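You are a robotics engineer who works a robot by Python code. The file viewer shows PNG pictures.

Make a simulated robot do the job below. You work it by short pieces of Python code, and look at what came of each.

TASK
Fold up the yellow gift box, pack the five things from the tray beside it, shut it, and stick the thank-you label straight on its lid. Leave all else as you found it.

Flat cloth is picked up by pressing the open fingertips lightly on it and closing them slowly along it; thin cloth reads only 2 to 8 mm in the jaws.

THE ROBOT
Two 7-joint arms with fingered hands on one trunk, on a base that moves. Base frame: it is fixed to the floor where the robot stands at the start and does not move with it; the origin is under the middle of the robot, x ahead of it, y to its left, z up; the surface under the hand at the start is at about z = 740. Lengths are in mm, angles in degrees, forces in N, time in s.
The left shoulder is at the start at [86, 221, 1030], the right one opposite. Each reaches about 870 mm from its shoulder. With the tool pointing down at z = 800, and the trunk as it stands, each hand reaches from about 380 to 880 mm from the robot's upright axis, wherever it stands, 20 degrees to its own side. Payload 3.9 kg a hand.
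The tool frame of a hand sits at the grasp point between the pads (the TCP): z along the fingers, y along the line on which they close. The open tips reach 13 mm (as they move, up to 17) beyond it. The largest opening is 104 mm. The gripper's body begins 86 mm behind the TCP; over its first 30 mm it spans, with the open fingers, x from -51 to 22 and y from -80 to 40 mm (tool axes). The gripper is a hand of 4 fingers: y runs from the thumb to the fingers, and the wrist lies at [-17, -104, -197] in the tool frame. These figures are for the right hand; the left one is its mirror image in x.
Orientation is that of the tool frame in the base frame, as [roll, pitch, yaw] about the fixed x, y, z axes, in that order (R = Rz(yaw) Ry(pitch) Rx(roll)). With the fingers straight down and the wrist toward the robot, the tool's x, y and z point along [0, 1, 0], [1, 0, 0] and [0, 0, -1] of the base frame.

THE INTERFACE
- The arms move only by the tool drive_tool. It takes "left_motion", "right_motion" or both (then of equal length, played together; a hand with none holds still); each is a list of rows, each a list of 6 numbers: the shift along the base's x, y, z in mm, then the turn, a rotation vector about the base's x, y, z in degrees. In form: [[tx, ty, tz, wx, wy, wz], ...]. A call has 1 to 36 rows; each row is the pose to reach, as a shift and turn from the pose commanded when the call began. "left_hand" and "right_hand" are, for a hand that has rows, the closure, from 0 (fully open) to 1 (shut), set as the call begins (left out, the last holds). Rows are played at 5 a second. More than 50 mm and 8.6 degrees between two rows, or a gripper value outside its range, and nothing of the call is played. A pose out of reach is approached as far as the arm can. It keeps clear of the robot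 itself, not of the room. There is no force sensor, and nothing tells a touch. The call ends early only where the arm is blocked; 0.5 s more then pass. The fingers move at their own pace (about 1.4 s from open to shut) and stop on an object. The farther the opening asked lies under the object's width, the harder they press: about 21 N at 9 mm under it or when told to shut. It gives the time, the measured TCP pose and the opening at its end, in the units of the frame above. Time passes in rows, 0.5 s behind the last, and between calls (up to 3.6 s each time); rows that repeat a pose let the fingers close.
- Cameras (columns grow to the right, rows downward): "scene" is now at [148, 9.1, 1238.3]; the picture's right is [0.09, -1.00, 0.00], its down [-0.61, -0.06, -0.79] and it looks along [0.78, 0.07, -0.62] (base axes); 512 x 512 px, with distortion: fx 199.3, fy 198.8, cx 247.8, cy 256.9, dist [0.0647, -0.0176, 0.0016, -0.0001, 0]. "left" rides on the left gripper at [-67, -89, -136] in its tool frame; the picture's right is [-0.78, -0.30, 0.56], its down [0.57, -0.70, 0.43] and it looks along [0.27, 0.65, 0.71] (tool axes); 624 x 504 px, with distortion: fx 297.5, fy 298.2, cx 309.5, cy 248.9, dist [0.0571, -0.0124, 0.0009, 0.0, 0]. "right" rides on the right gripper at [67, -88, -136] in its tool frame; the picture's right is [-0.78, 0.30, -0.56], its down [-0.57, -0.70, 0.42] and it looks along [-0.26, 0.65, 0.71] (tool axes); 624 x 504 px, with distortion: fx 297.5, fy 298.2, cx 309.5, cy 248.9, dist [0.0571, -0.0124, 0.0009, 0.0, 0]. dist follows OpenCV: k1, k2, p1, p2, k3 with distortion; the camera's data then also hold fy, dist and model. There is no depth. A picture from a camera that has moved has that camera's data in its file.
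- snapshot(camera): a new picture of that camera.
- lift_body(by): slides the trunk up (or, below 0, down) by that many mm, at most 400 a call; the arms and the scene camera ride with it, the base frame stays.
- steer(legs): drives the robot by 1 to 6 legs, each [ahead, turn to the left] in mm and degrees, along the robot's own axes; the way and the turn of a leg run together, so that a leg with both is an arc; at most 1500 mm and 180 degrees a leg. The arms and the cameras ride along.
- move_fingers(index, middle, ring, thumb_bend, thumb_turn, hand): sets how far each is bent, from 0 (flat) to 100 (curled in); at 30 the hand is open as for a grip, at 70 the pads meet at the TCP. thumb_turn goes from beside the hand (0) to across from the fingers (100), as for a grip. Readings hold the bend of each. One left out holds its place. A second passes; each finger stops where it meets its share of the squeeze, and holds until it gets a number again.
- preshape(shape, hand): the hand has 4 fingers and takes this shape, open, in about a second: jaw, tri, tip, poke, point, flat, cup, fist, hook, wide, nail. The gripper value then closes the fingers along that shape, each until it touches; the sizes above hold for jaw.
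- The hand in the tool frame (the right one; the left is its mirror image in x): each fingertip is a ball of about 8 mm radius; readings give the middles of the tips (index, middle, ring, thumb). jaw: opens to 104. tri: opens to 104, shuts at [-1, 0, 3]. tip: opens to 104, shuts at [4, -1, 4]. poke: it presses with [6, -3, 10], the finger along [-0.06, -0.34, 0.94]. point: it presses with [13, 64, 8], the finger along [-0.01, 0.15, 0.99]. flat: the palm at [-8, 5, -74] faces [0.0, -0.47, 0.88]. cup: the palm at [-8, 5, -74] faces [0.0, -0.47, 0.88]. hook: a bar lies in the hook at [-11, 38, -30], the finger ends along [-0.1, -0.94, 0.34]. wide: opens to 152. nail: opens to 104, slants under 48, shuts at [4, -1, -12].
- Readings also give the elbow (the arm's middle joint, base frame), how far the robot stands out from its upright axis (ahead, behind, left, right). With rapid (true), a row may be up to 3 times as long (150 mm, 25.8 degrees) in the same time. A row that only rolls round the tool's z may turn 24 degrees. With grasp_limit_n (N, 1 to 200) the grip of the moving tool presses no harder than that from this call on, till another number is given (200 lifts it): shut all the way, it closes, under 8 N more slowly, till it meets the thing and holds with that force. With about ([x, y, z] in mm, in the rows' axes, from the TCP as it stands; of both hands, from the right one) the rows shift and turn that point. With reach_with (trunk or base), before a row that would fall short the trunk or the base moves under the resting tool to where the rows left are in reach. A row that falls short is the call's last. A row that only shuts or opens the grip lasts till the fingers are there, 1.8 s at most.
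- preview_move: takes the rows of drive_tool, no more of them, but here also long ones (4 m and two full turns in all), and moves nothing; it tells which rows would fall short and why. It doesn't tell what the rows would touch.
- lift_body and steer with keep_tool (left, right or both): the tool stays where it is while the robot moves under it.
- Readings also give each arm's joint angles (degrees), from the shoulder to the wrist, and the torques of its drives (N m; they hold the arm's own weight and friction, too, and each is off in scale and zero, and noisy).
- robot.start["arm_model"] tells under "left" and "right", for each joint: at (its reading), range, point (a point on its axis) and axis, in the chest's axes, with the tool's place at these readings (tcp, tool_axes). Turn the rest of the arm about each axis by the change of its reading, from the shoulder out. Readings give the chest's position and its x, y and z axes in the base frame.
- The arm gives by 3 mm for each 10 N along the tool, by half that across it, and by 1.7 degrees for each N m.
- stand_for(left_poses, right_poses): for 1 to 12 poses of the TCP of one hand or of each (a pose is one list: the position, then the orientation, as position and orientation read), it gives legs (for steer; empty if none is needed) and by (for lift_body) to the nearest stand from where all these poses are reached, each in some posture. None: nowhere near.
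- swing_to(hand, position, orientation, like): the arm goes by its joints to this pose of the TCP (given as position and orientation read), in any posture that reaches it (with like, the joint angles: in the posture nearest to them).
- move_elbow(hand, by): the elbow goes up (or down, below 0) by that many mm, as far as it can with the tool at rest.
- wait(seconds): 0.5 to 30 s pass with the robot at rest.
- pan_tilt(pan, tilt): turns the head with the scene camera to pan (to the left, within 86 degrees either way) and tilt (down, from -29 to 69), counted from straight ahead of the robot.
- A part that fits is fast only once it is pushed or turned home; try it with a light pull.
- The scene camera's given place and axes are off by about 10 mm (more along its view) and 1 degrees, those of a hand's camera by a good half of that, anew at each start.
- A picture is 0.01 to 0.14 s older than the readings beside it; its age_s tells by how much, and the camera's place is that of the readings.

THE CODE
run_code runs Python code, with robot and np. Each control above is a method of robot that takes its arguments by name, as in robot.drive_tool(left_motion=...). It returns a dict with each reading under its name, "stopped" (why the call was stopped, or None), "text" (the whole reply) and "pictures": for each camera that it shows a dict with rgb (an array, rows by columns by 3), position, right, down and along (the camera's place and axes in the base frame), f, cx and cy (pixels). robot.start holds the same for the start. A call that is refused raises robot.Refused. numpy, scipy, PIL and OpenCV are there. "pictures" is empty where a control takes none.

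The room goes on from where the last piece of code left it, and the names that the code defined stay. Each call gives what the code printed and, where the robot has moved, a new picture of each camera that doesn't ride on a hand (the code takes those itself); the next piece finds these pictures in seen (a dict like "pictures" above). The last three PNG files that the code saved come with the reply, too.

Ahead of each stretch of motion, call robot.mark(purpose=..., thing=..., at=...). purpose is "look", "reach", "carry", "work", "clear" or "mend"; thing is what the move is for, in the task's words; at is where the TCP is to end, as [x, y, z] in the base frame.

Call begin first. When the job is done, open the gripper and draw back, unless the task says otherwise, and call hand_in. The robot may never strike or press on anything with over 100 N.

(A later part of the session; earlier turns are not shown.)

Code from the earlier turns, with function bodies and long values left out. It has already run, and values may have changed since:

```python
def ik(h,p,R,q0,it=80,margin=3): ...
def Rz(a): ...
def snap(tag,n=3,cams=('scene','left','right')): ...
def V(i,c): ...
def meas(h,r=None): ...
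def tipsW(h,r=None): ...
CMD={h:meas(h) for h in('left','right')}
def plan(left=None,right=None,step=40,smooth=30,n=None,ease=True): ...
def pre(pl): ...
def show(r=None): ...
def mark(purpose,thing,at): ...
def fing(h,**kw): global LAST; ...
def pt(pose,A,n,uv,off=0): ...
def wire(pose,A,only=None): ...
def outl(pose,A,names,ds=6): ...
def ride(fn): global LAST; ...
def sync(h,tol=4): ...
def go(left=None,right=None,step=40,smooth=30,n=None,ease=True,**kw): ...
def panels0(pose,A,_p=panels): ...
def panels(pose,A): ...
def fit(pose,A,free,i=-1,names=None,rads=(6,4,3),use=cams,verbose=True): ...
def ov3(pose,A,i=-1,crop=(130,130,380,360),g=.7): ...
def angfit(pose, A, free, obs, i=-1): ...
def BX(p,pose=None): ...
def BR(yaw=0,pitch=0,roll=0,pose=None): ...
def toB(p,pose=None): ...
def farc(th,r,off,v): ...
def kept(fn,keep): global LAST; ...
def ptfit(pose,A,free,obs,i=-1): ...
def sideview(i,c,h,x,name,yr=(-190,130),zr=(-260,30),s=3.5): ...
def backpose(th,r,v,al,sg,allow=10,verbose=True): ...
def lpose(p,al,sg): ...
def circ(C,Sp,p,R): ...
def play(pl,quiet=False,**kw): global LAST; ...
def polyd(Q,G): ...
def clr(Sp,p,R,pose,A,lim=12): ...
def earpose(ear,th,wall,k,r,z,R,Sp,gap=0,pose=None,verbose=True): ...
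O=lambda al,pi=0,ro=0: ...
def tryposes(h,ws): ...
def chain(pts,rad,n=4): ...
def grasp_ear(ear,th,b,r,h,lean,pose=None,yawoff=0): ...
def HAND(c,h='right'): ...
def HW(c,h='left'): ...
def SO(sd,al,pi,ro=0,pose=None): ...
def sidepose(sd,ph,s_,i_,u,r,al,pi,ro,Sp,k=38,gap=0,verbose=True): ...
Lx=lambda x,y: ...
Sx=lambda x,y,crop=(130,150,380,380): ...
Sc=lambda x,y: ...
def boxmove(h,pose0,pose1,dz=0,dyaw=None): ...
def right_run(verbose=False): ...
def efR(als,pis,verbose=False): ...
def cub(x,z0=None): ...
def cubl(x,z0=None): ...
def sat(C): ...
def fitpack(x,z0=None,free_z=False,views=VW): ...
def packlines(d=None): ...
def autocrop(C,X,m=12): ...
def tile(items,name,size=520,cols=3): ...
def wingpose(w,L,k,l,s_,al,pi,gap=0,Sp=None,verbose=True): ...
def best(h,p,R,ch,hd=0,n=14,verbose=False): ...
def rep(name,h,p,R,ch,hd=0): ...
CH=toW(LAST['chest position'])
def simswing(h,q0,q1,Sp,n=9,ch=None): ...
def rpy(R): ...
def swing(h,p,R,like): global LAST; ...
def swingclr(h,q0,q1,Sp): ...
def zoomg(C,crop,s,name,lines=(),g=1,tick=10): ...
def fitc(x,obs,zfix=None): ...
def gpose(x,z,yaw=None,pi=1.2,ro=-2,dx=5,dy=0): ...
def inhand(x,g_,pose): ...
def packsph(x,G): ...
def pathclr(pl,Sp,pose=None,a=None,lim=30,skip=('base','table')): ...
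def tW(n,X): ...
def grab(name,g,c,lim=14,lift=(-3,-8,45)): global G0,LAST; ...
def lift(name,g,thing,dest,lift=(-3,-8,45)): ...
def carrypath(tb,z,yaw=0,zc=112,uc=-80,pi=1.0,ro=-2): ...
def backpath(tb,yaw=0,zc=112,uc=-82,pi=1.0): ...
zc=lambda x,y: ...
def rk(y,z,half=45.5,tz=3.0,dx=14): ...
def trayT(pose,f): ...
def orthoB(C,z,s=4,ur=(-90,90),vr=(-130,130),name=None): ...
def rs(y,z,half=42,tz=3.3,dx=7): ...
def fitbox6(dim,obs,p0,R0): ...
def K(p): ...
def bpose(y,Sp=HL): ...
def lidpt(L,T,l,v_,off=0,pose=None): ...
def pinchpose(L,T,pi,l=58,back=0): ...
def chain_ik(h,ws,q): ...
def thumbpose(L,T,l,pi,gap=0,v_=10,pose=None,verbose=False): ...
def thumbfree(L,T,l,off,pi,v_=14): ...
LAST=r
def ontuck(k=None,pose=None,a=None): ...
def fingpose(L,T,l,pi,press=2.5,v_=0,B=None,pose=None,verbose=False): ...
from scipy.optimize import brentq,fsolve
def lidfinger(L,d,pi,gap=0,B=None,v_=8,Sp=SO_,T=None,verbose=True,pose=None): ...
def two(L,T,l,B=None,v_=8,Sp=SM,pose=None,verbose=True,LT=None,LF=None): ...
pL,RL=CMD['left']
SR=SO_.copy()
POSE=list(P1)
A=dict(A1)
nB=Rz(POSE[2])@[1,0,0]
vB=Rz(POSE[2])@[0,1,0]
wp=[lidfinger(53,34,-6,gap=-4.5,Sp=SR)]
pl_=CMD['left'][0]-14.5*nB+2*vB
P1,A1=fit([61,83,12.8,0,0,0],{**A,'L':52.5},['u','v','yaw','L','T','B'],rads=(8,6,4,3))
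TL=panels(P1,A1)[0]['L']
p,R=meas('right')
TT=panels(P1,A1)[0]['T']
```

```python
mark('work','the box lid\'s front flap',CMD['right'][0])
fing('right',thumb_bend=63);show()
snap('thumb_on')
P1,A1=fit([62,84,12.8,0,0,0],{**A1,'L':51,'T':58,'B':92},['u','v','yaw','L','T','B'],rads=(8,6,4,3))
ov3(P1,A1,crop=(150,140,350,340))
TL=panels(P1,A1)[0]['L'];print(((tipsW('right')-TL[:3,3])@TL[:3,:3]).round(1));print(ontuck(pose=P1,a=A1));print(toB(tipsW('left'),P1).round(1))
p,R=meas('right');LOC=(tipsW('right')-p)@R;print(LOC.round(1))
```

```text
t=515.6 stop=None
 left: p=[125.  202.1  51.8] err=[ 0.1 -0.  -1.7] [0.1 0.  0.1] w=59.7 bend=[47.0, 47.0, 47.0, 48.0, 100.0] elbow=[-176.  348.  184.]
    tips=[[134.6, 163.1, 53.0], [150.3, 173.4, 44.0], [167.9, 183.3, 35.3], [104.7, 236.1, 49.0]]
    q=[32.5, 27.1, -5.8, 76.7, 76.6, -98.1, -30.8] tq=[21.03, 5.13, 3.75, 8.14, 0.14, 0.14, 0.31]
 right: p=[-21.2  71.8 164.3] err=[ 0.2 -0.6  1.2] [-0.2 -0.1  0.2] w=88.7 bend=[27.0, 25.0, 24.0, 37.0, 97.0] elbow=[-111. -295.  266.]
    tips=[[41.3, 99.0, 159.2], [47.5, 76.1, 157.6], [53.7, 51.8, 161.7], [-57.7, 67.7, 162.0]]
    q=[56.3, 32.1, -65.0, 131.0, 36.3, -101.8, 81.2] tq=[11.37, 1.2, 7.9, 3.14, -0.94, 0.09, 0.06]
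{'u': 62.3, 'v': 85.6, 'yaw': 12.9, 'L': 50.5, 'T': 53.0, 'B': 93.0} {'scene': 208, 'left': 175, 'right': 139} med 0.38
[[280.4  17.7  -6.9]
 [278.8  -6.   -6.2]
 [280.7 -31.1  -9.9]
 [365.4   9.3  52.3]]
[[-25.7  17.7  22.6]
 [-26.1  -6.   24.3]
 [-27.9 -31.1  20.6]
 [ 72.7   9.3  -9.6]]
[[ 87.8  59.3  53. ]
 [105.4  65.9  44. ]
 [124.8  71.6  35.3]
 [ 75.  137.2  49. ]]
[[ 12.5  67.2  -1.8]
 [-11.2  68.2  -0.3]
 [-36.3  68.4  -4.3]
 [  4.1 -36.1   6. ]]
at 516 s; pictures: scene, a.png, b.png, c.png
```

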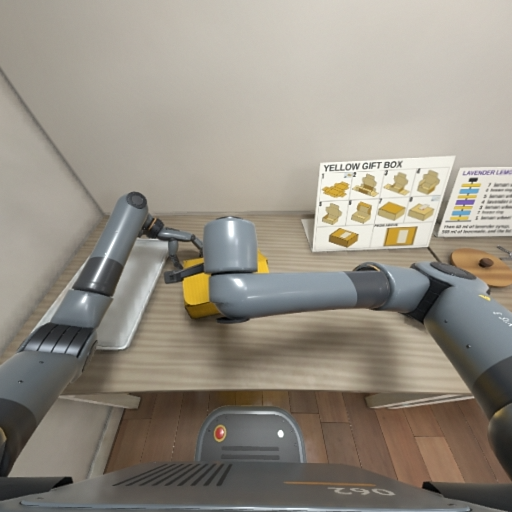

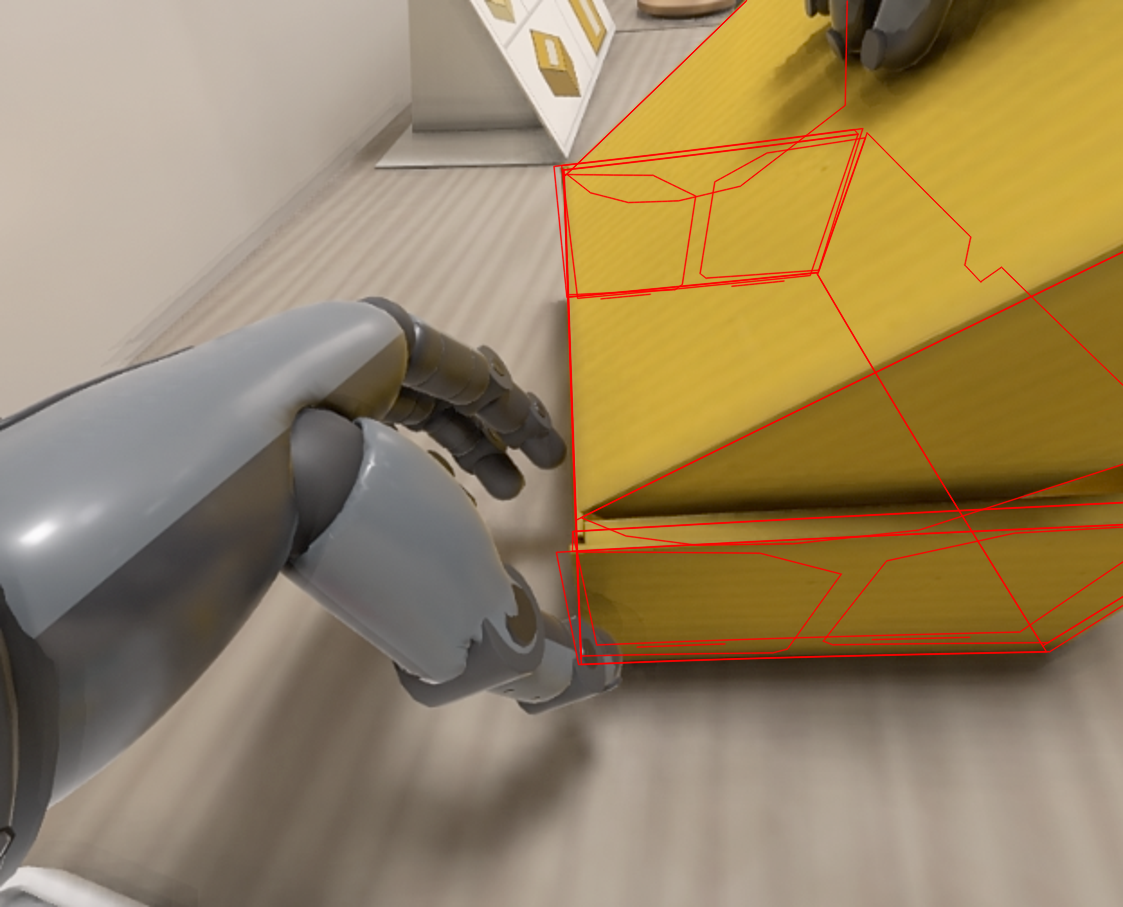

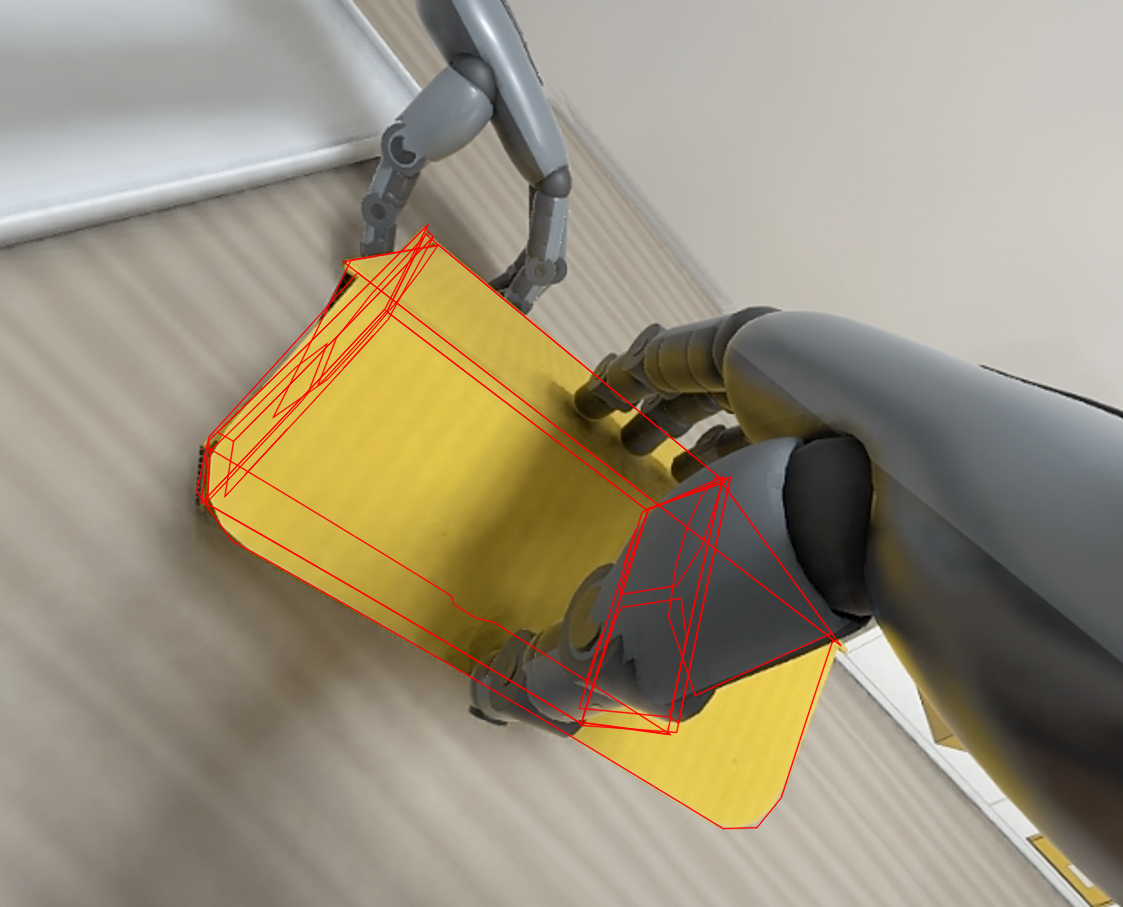

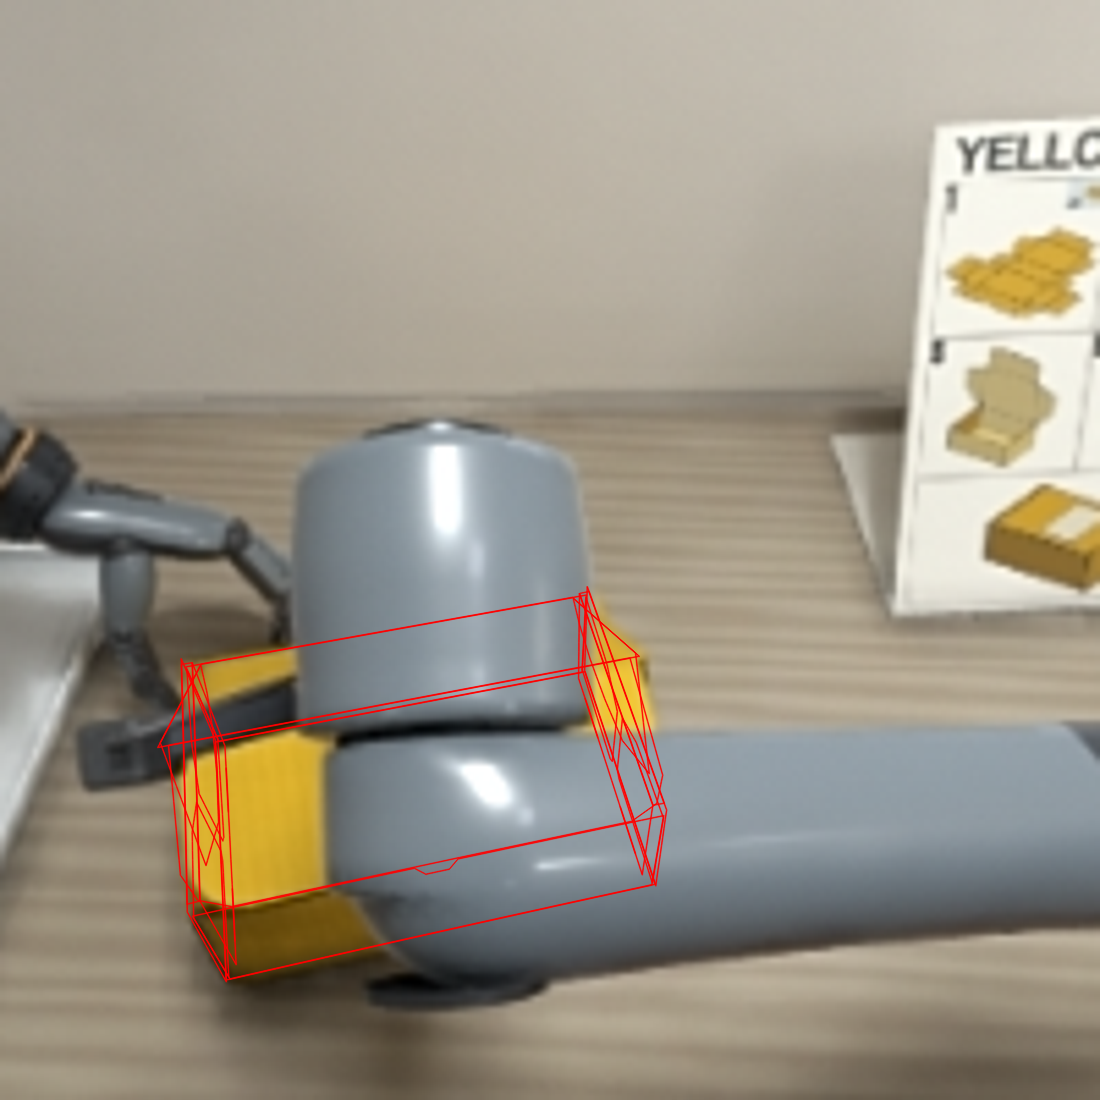

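```python
r=robot.snapshot(camera='right');print(r['text'][:900])
```

```text
taken
at 516 s; pictures: none, as the robot has not moved
```

```python
LAST=robot.wait(seconds=.5);show()
snap('thumb_on2')
P1,A1=fit([62,84,12.8,0,0,0],{**A1,'L':51,'T':58,'B':92},['u','v','yaw','L','T','B'],rads=(8,6,4,3))
ov3(P1,A1,crop=(150,140,350,340))
TL=panels(P1,A1)[0]['L'];print(((tipsW('right')-TL[:3,3])@TL[:3,:3]).round(1));print(ontuck(pose=P1,a=A1));print(toB(tipsW('left'),P1).round(1))
p,R=meas('right');LOC=(tipsW('right')-p)@R;print(LOC.round(1))
```

```text
t=516.1 stop=None
 left: p=[125.  202.1  51.8] err=[ 0.1 -0.  -1.7] [0.1 0.  0.1] w=59.7 bend=[47.0, 47.0, 47.0, 48.0, 100.0] elbow=[-176.  348.  184.]
    tips=[[134.6, 163.1, 53.0], [150.3, 173.4, 44.0], [167.9, 183.3, 35.3], [104.7, 236.1, 49.0]]
    q=[32.5, 27.1, -5.8, 76.7, 76.6, -98.1, -30.8] tq=[21.18, 5.14, 3.82, 8.11, 0.14, 0.15, 0.3]
 right: p=[-21.2  71.8 164.3] err=[ 0.2 -0.6  1.2] [-0.2 -0.1  0.2] w=80.2 bend=[27.0, 25.0, 24.0, 63.0, 97.0] elbow=[-111. -295.  266.]
    tips=[[41.3, 99.0, 159.2], [47.5, 76.1, 157.6], [53.7, 51.8, 161.7], [-49.2, 70.5, 162.3]]
    q=[56.3, 32.2, -65.0, 131.0, 36.3, -101.8, 81.2] tq=[11.19, 0.71, 7.86, 2.94, -1.0, 0.09, 0.07]
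{'u': 62.3, 'v': 85.7, 'yaw': 12.9, 'L': 50.5, 'T': 53.0, 'B': 93.0} {'scene': 210, 'left': 179, 'right': 141} med 0.38
[[280.4  17.7  -6.9]
 [278.8  -6.   -6.2]
 [280.7 -31.1  -9.9]
 [358.3  10.1  46.7]]
[[-25.8  17.7  22.6]
 [-26.1  -6.   24.3]
 [-27.9 -31.1  20.6]
 [ 64.   10.1  -7.3]]
[[ 87.7  59.3  53. ]
 [105.4  65.9  44. ]
 [124.7  71.6  35.3]
 [ 75.  137.1  49. ]]
[[ 12.5  67.2  -1.8]
 [-11.2  68.2  -0.3]
 [-36.3  68.4  -4.3]
 [  5.  -27.2   4.8]]
at 516 s; pictures: scene, a.png, b.png, c.png
```

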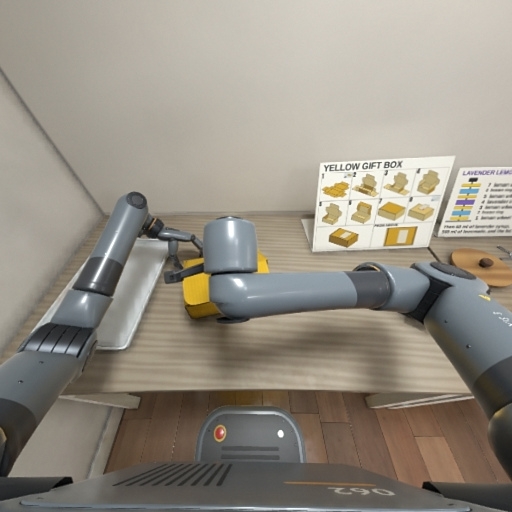

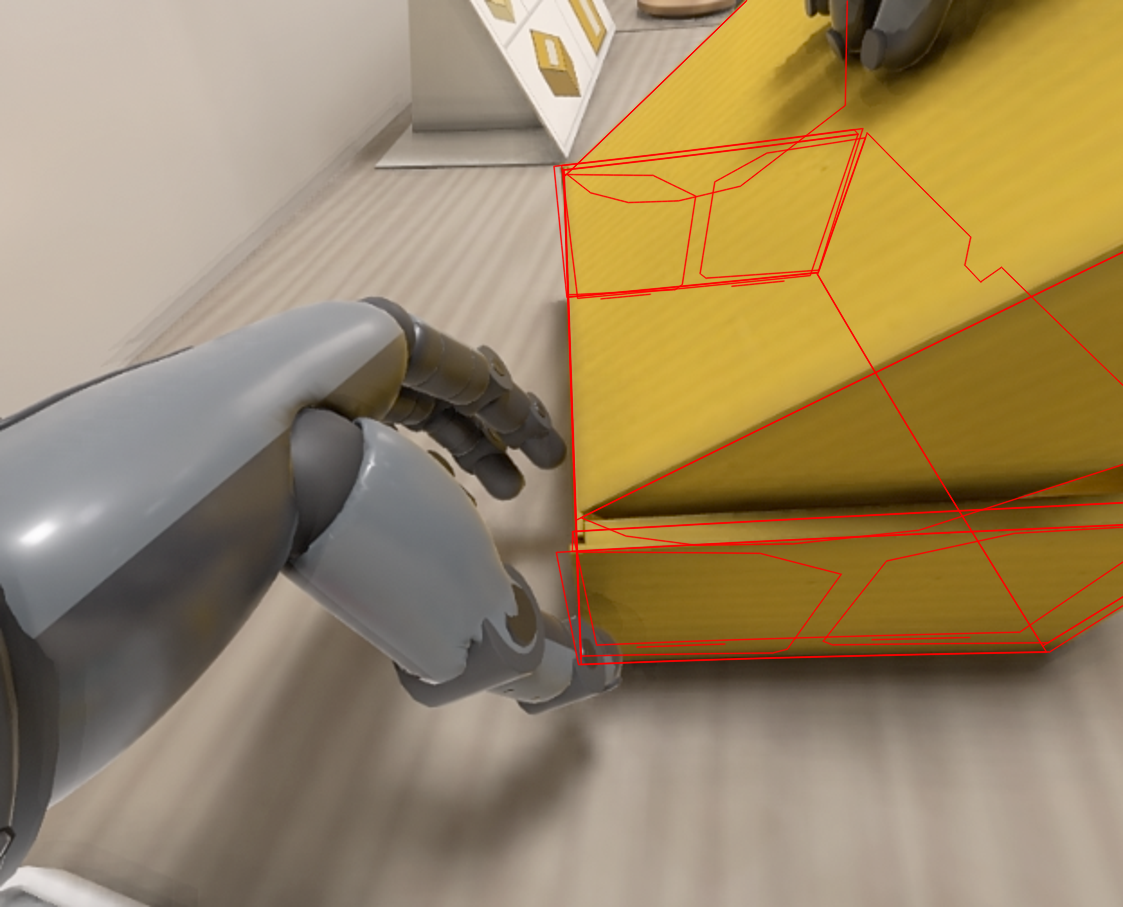

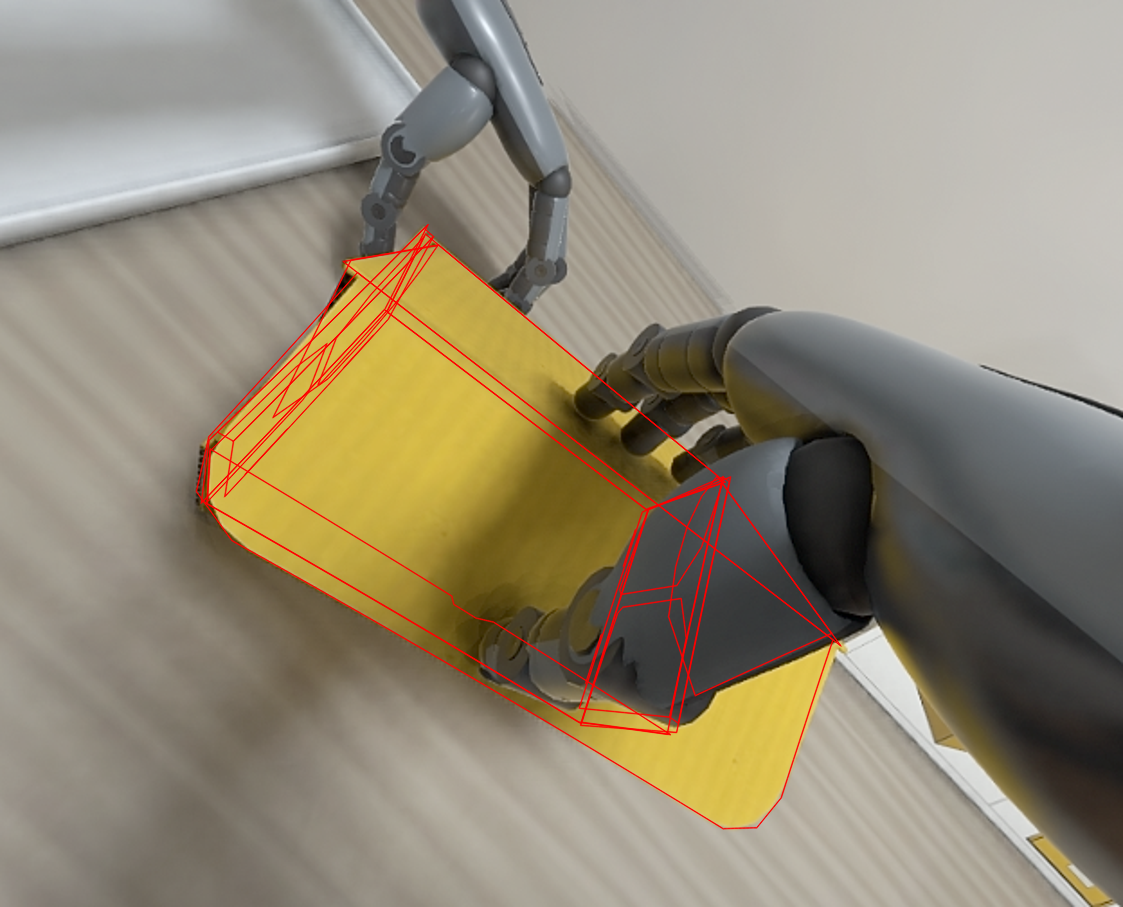

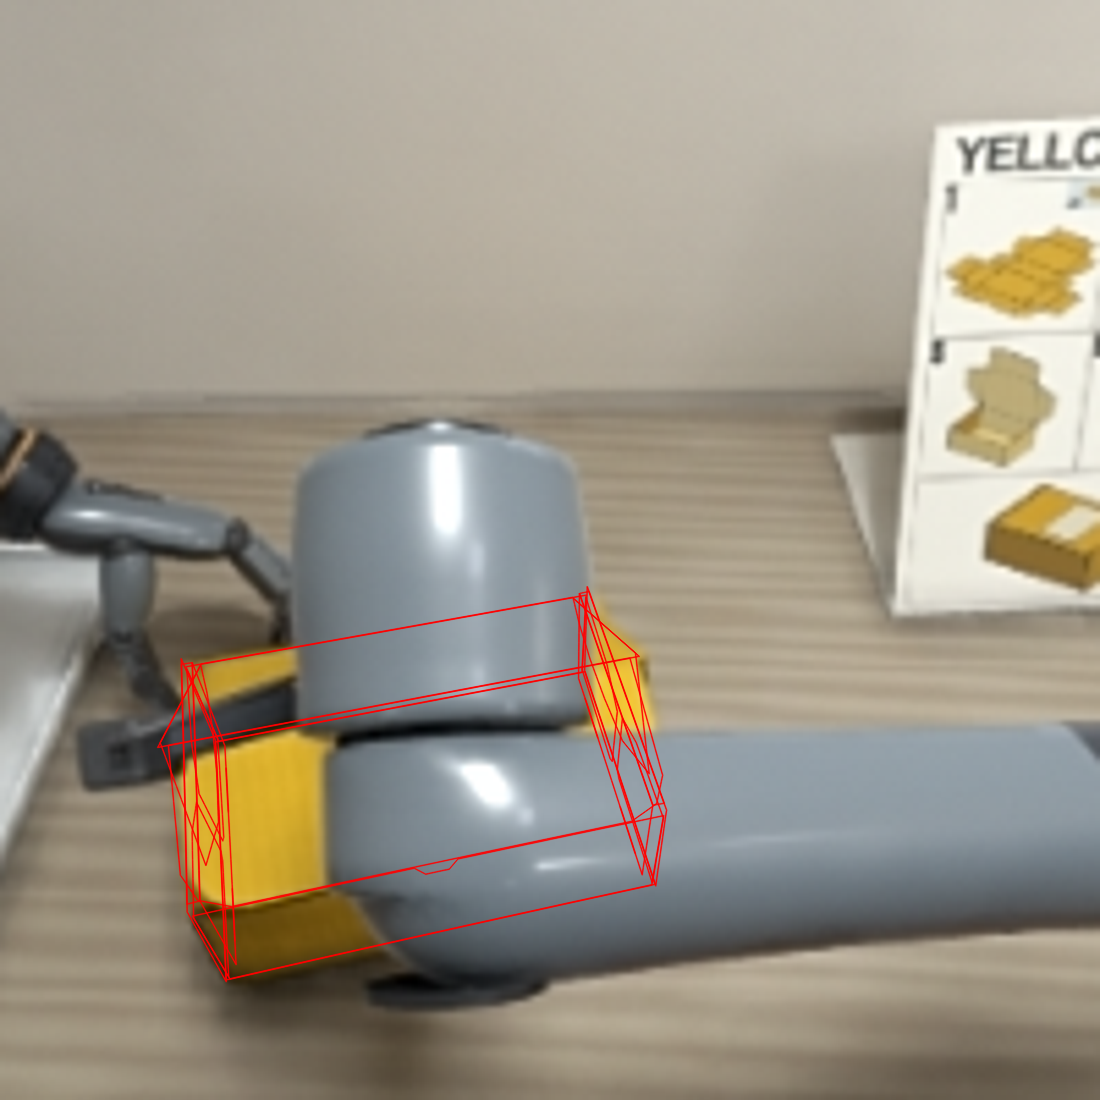

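```python
mark('work','the box lid\'s front flap',CMD['right'][0])
fing('right',thumb_bend=77);show()
snap('thumb_on3')
P1,A1=fit([62,84,12.8,0,0,0],{**A1,'L':51,'T':56,'B':92},['u','v','yaw','L','T','B'],rads=(8,6,4,3))
ov3(P1,A1,crop=(150,140,350,340))
TL=panels(P1,A1)[0]['L'];print(((tipsW('right')-TL[:3,3])@TL[:3,:3]).round(1));print(ontuck(pose=P1,a=A1));print(toB(tipsW('left'),P1).round(1))
p,R=meas('right');LOC=(tipsW('right')-p)@R;print(LOC.round(1))
```

```text
t=517.0 stop=None
 left: p=[125.  202.2  51.8] err=[ 0.1  0.1 -1.7] [0.1 0.  0.1] w=59.7 bend=[47.0, 47.0, 47.0, 48.0, 100.0] elbow=[-176.  348.  184.]
    tips=[[134.6, 163.2, 53.0], [150.3, 173.5, 44.0], [167.9, 183.4, 35.3], [104.8, 236.2, 49.0]]
    q=[32.5, 27.1, -5.8, 76.7, 76.6, -98.1, -30.8] tq=[21.23, 5.12, 3.86, 8.05, 0.14, 0.1, 0.31]
 right: p=[-21.3  71.9 164.4] err=[ 0.1 -0.6  1.3] [-0.2 -0.1  0.2] w=54.5 bend=[27.0, 25.0, 24.0, 73.0, 97.0] elbow=[-111. -295.  266.]
    tips=[[41.2, 99.0, 159.3], [47.4, 76.1, 157.7], [53.6, 51.8, 161.8], [-26.7, 80.1, 165.1]]
    q=[56.3, 32.1, -65.0, 131.0, 36.4, -101.8, 81.1] tq=[11.23, 0.41, 7.8, 2.97, -1.11, 0.09, 0.09]
{'u': 57.8, 'v': 83.5, 'yaw': 12.8, 'L': 53.5, 'T': 62.3, 'B': 89.7} {'scene': 196, 'left': 127, 'right': 199} med 0.35
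[[280.4  18.8  -6.2]
 [278.8  -4.9  -5.5]
 [280.7 -29.9  -9.2]
 [340.4  15.3  31.3]]
[[-21.1  18.8  26.9]
 [-21.2  -4.9  28.6]
 [-23.6 -29.9  25.3]
 [ 40.   15.3  -8.8]]
[[ 92.5  60.8  53. ]
 [110.2  67.4  44. ]
 [129.5  73.1  35.3]
 [ 79.5 138.6  49. ]]
[[ 12.5  67.2  -1.8]
 [-11.2  68.2  -0.3]
 [-36.3  68.4  -4.3]
 [  9.2  -3.5  -0.4]]
at 517 s; pictures: scene, a.png, b.png, c.png
```

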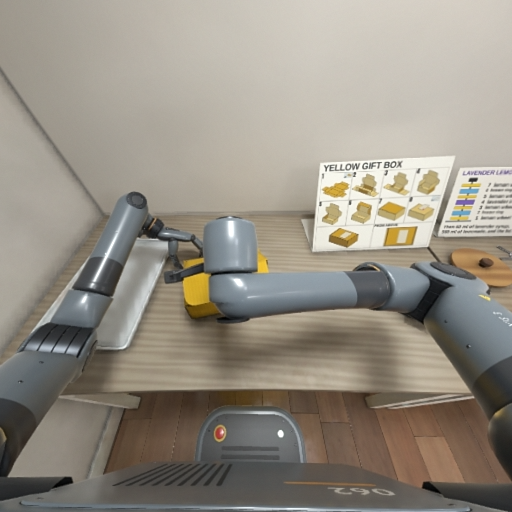

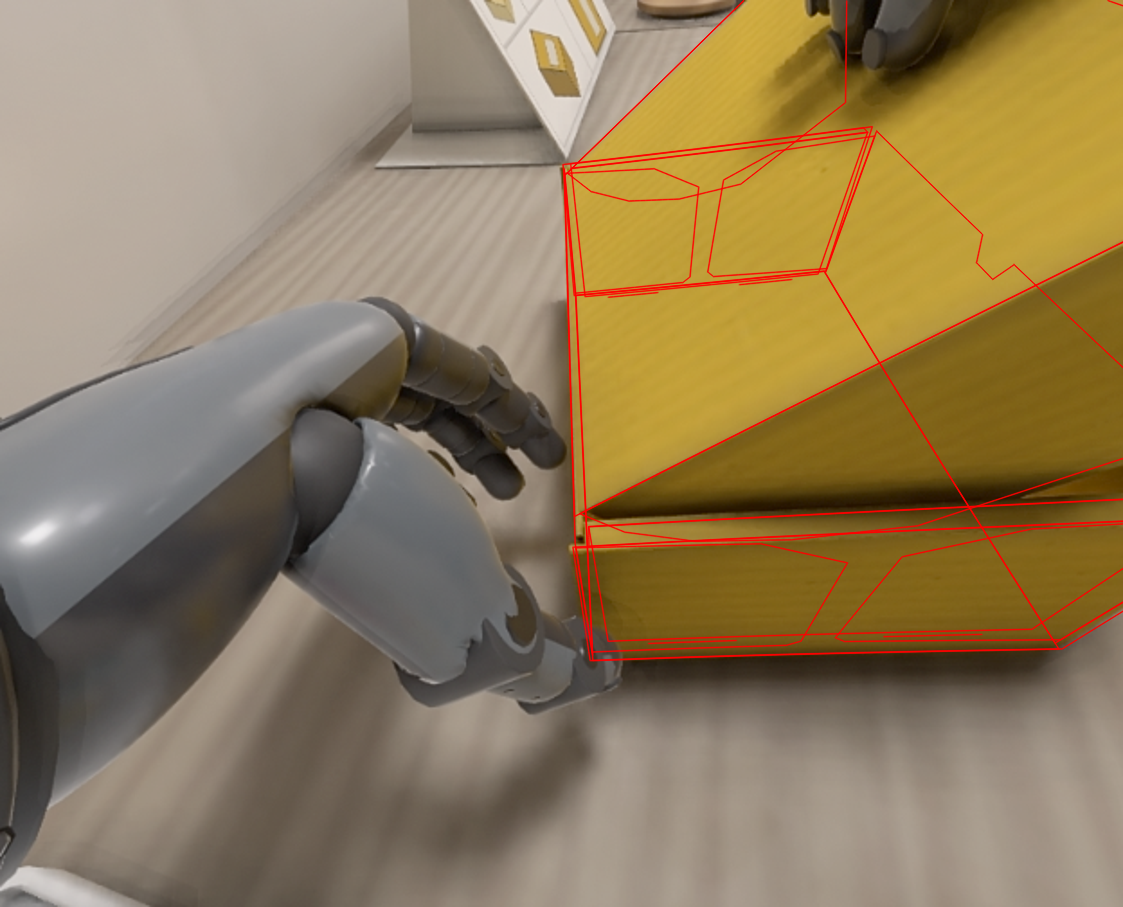

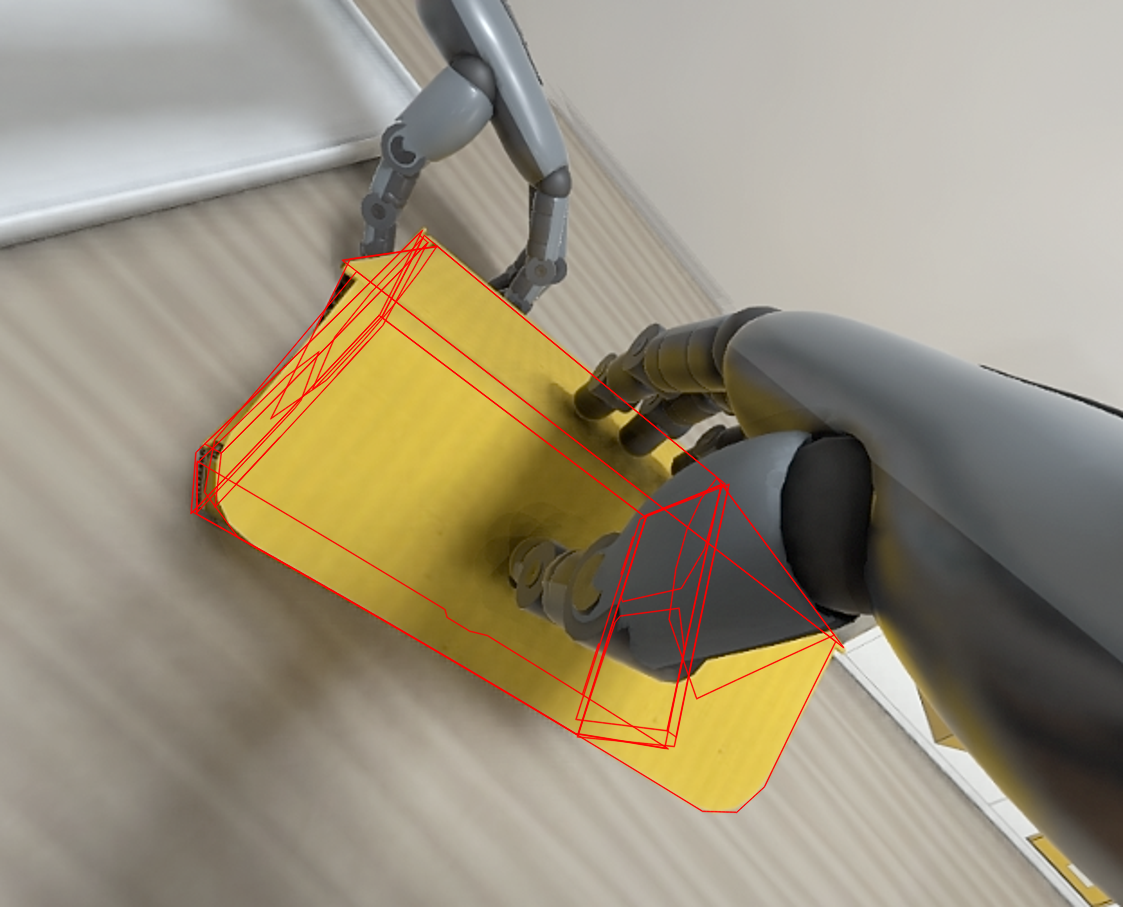

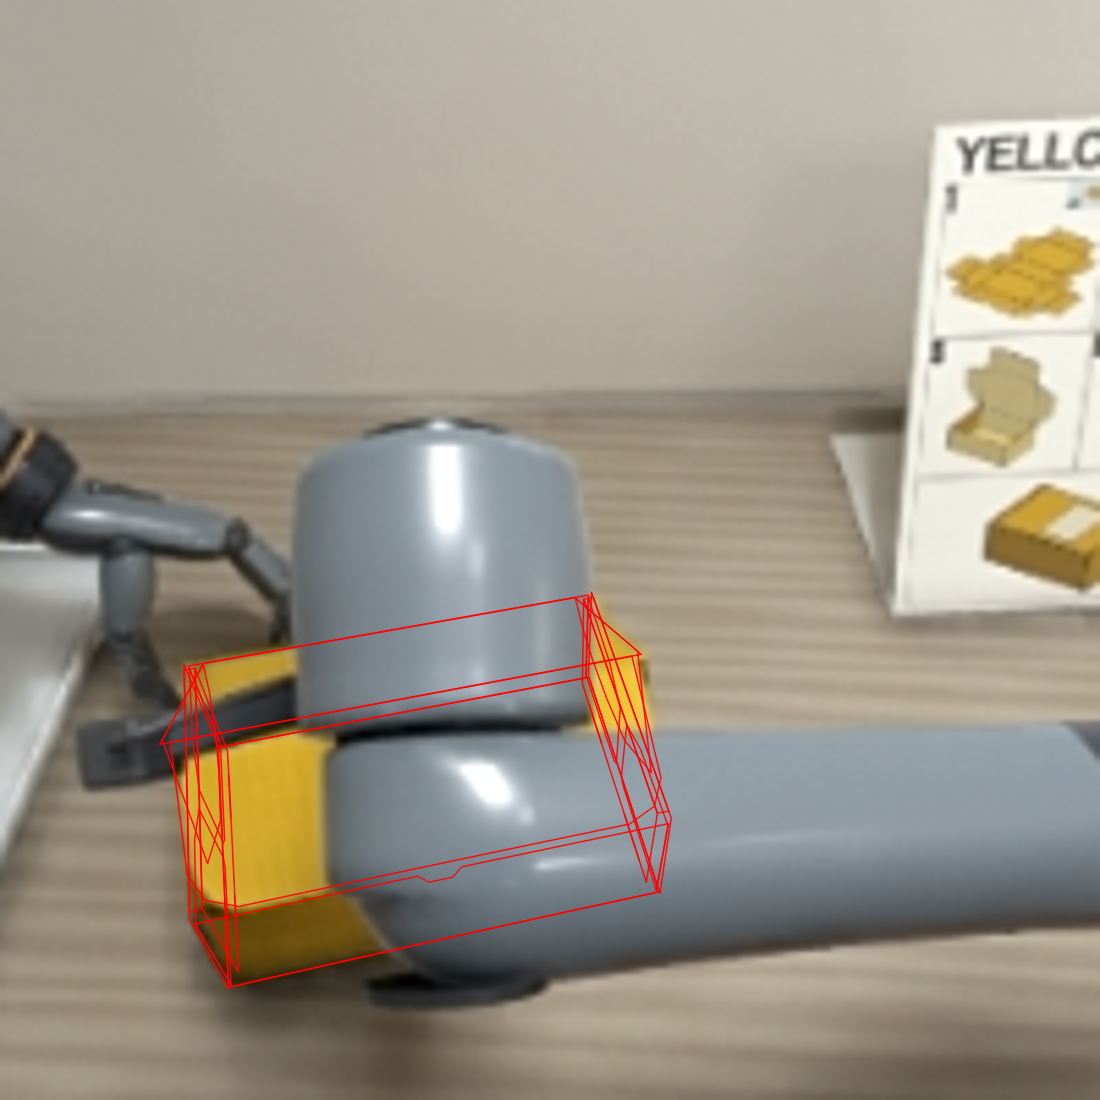

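```python
snap('thumb_on4')
a=V(-2,'right')['rgb'].astype(float);b=V(-1,'right')['rgb'].astype(float)
from PIL import Image
im=np.concatenate([a[250:450,220:420],b[250:450,220:420]],1);Image.fromarray(np.clip(im,0,255).astype('uint8')).resize((1200,600),Image.BICUBIC).save('d.png')
for B in(90,91.3,92.5):
    P2,A2=fit([60,84,12.8,0,0,0],{**A1,'L':52,'T':62,'B':B},['u','v','yaw','L','T'],rads=(6,4,3))
    print(ontuck(pose=P2,a=A2)[3],toB(tipsW('left'),P2)[0].round(1))
```

```text
{'u': 58.0, 'v': 84.1, 'yaw': 12.7, 'L': 53.1, 'T': 62.2} {'scene': 198, 'left': 133, 'right': 193} med 0.41
[40.2 14.7 -8.4] [92.1 60.3 53. ]
{'u': 60.0, 'v': 84.0, 'yaw': 12.8, 'L': 51.8, 'T': 62.4} {'scene': 201, 'left': 139, 'right': 151} med 0.48
[40.  15.3 -8.7] [90.3 60.7 53. ]
{'u': 61.8, 'v': 84.5, 'yaw': 12.8, 'L': 50.7, 'T': 62.2} {'scene': 203, 'left': 172, 'right': 123} med 0.4
[40.  15.3 -8.9] [88.5 60.6 53. ]
at 517 s; pictures: d.png
```

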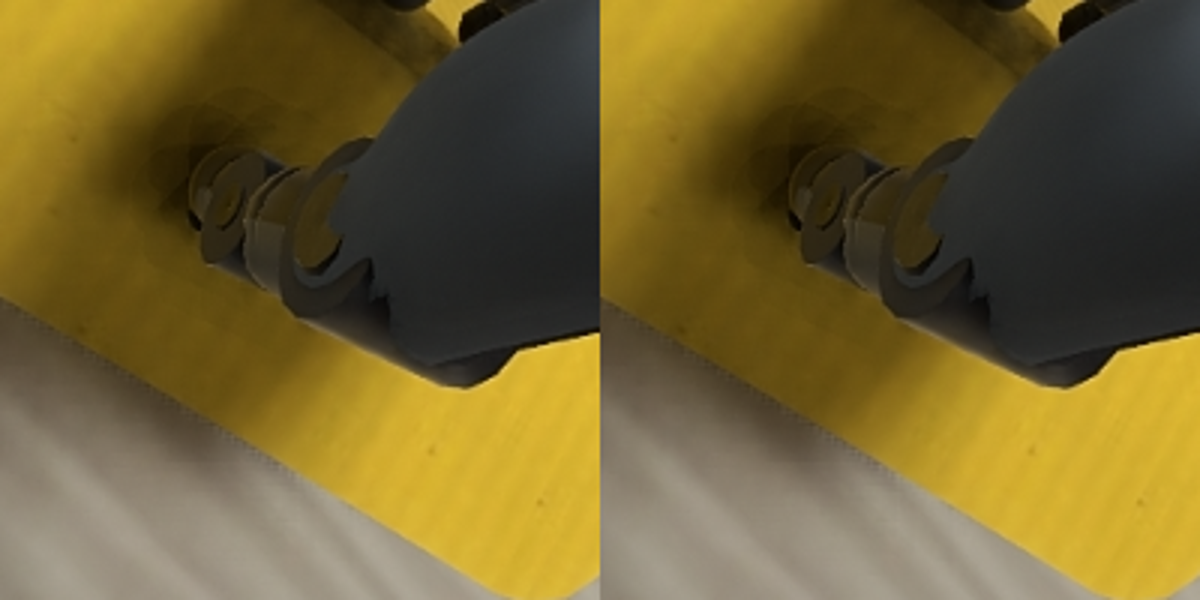

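```python
POSE,A=fit([60,84,12.8,0,0,0],{**A1,'L':52,'T':62,'B':91.6},['u','v','yaw','L','T'],rads=(4,3))
LT=LOC[3].copy();LF=LOC[1].copy()
SC=SR.copy();SC[39:52]=np.array(chain([(8,-27,-97),(5,-28,-50),(7,-18,-18),tuple(LT)],[16,14,10,8]))
def two2(L,T,l,ot=8.8,of=6.0,B=None,v_=15,verbose=True,pose=None):
    a={**A,'L':L,'T':T,'B':B or A['B']};ps=pose or POSE
    c=pt(ps,a,'T',(314+l,v_),-ot);TL=panels(ps,a)[0]['L']
    def f(pi):
        R=BR(0,pi,0,ps);return ((c+R@(LF-LT)-TL[:3,3])@TL[:3,:3])
    pi=brentq(lambda x:f(x)[2]+of,-30,60);R=BR(0,pi,0,ps);p=c-R@LT
    if verbose:print((L,T,l),'TCP',toB(p,ps).round(),'pitch',round(pi),'d',round(314-f(pi)[0]),'thumb',toB(c,ps).round(),'edge',toB(pt(ps,a,'T',(389.5,0)),ps).round(),clr(SC,p,R,ps,a,lim=15))
    return p,R
print(toB(meas('right')[0]).round(1))
for s in [(51.5,62.3,40),(52,75,43),(52,90,46),(52,100,48),(53,108,48),(59,108,48),(64,106,48),(68,104,46)]:
    two2(*s)
print(A['F'],toB(pt(POSE,A,'F',(-161,30))).round(1),panels(POSE,A)[1]['F'].round(1))
```

```text
{'u': 60.4, 'v': 84.2, 'yaw': 12.8, 'L': 51.6, 'T': 62.3} {'scene': 200, 'left': 141, 'right': 124} med 0.4
[-82.4   6.  164.4]
(51.5, 62.3, 40) TCP [-82.   6. 165.] pitch -5 d 35 thumb [-86.  15. 165.] edge [-114.   -0.  142.] {'L': (25, -3.5), 'T': (51, -0.9)}
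(52, 75, 43) TCP [-82.   6. 153.] pitch 3 d 36 thumb [-86.  15. 154.] edge [-106.   -0.  126.] {'L': (25, -3.6), 'T': (51, -0.9)}
(52, 90, 46) TCP [-78.   6. 142.] pitch 10 d 41 thumb [-81.  15. 142.] edge [-92.   0. 113.] {'L': (25, -3.6), 'T': (51, -0.9)}
(52, 100, 48) TCP [-72.   6. 135.] pitch 14 d 46 thumb [-76.  15. 134.] edge [-80.   0. 106.] {'L': (25, -3.7), 'T': (51, -0.9)}
(53, 108, 48) TCP [-68.   6. 129.] pitch 14 d 53 thumb [-71.  15. 128.] edge [-71.   0.  99.] {'L': (25, -3.7), 'T': (51, -0.9)}
(59, 108, 48) TCP [-72.   6. 113.] pitch 20 d 53 thumb [-75.  15. 112.] edge [-72.  -0.  84.] {'L': (25, -3.7), 'T': (51, -0.9)}
(64, 106, 48) TCP [-75.   6. 101.] pitch 25 d 51 thumb [-79.  15.  99.] edge [-74.   0.  71.] {'F': (51, 9.2), 'L': (25, -3.7), 'T': (51, -0.9)}
(68, 104, 46) TCP [-78.   6.  92.] pitch 27 d 51 thumb [-81.  15.  91.] edge [-76.  -0.  61.] {'F': (51, 0.4), 'L': (25, -3.7), 'T': (51, -0.9)}
Traceback (most recent call last):
  File "code212", line 16, in <module>
    print(A['F'],toB(pt(POSE,A,'F',(-161,30))).round(1),panels(POSE,A)[1]['F'].round(1))
                                                        ^^^^^^^^^^^^^^^^^^^^^^^^^^^^
AttributeError: 'list' object has no attribute 'round'. Did you mean: 'count'?
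at 517 s; pictures: none, as the robot has not moved
```

```python
wp=[two2(*s,verbose=False) for s in[(52,75,43),(52,90,46),(52,100,48),(53,108,48)]]
mark('work','the box lid\'s front flap',wp[-1][0])
go(right=wp,step=7,smooth=4)
snap('tuck108')
def rpt(P1,A1):
    TL=panels(P1,A1)[0]['L'];print('lid',((tipsW('right')-TL[:3,3])@TL[:3,:3]).round(1).tolist());print('tuck',ontuck(pose=P1,a=A1)[3],'left',toB(tipsW('left'),P1)[0].round(1),'edge',toB(pt(P1,A1,'T',(389.5,0)),P1).round(1))
    p,R=meas('right');print(((tipsW('right')-p)@R).round(1).tolist())
P1,A1=fit([63,84,12.8,0,0,0],{**A,'L':53,'T':102,'B':91},['u','v','yaw','L','T','B'],rads=(8,6,4,3))
ov3(P1,A1,crop=(150,140,350,340));rpt(P1,A1)
```

```text
t=521.7 stop=None
 left: p=[124.7 202.3  54.1] err=[-0.2  0.1  0.6] [0.2 0.1 0.3] w=59.7 bend=[47.0, 47.0, 47.0, 47.0, 100.0] elbow=[-176.  348.  184.]
    tips=[[134.4, 164.0, 56.7], [150.2, 173.7, 46.3], [167.7, 183.6, 37.5], [104.3, 236.1, 51.4]]
    q=[32.5, 27.2, -5.7, 76.7, 76.5, -97.9, -30.7] tq=[20.61, 4.79, 3.21, 8.5, 0.49, -0.63, 0.34]
 right: p=[ -9.2  75.2 129.5] err=[-2.5  0.3  1. ] [-0.2 -0.1  0.2] w=50.0 bend=[27.0, 26.0, 24.0, 77.0, 97.0] elbow=[-129. -318.  256.]
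    tips=[[49.9, 102.0, 147.0], [58.0, 79.4, 146.6], [62.6, 54.7, 150.4], [-9.7, 84.8, 130.9]]
    q=[53.3, 36.3, -81.9, 132.0, 4.5, -92.0, 88.9] tq=[11.35, 1.54, 8.24, 2.29, -1.42, 0.2, 0.1]
{'u': 66.3, 'v': 84.3, 'yaw': 13.3, 'L': 56.1, 'T': 106.1, 'B': 92.6} {'scene': 293, 'left': 143, 'right': 194} med 0.26
lid [[268.7, 21.0, -10.0], [266.3, -2.8, -11.1], [269.3, -28.0, -13.7], [313.4, 18.0, 35.8]]
tuck [34.6 18.  -9.3] left [84.6 61.8 56.7] edge [-75.6  -0.   89. ]
[[12.7, 66.0, -1.6], [-11.1, 68.6, -0.5], [-36.3, 68.4, -4.3], [9.5, 2.0, -1.0]]
at 522 s; pictures: scene, a.png, b.png, c.png
```

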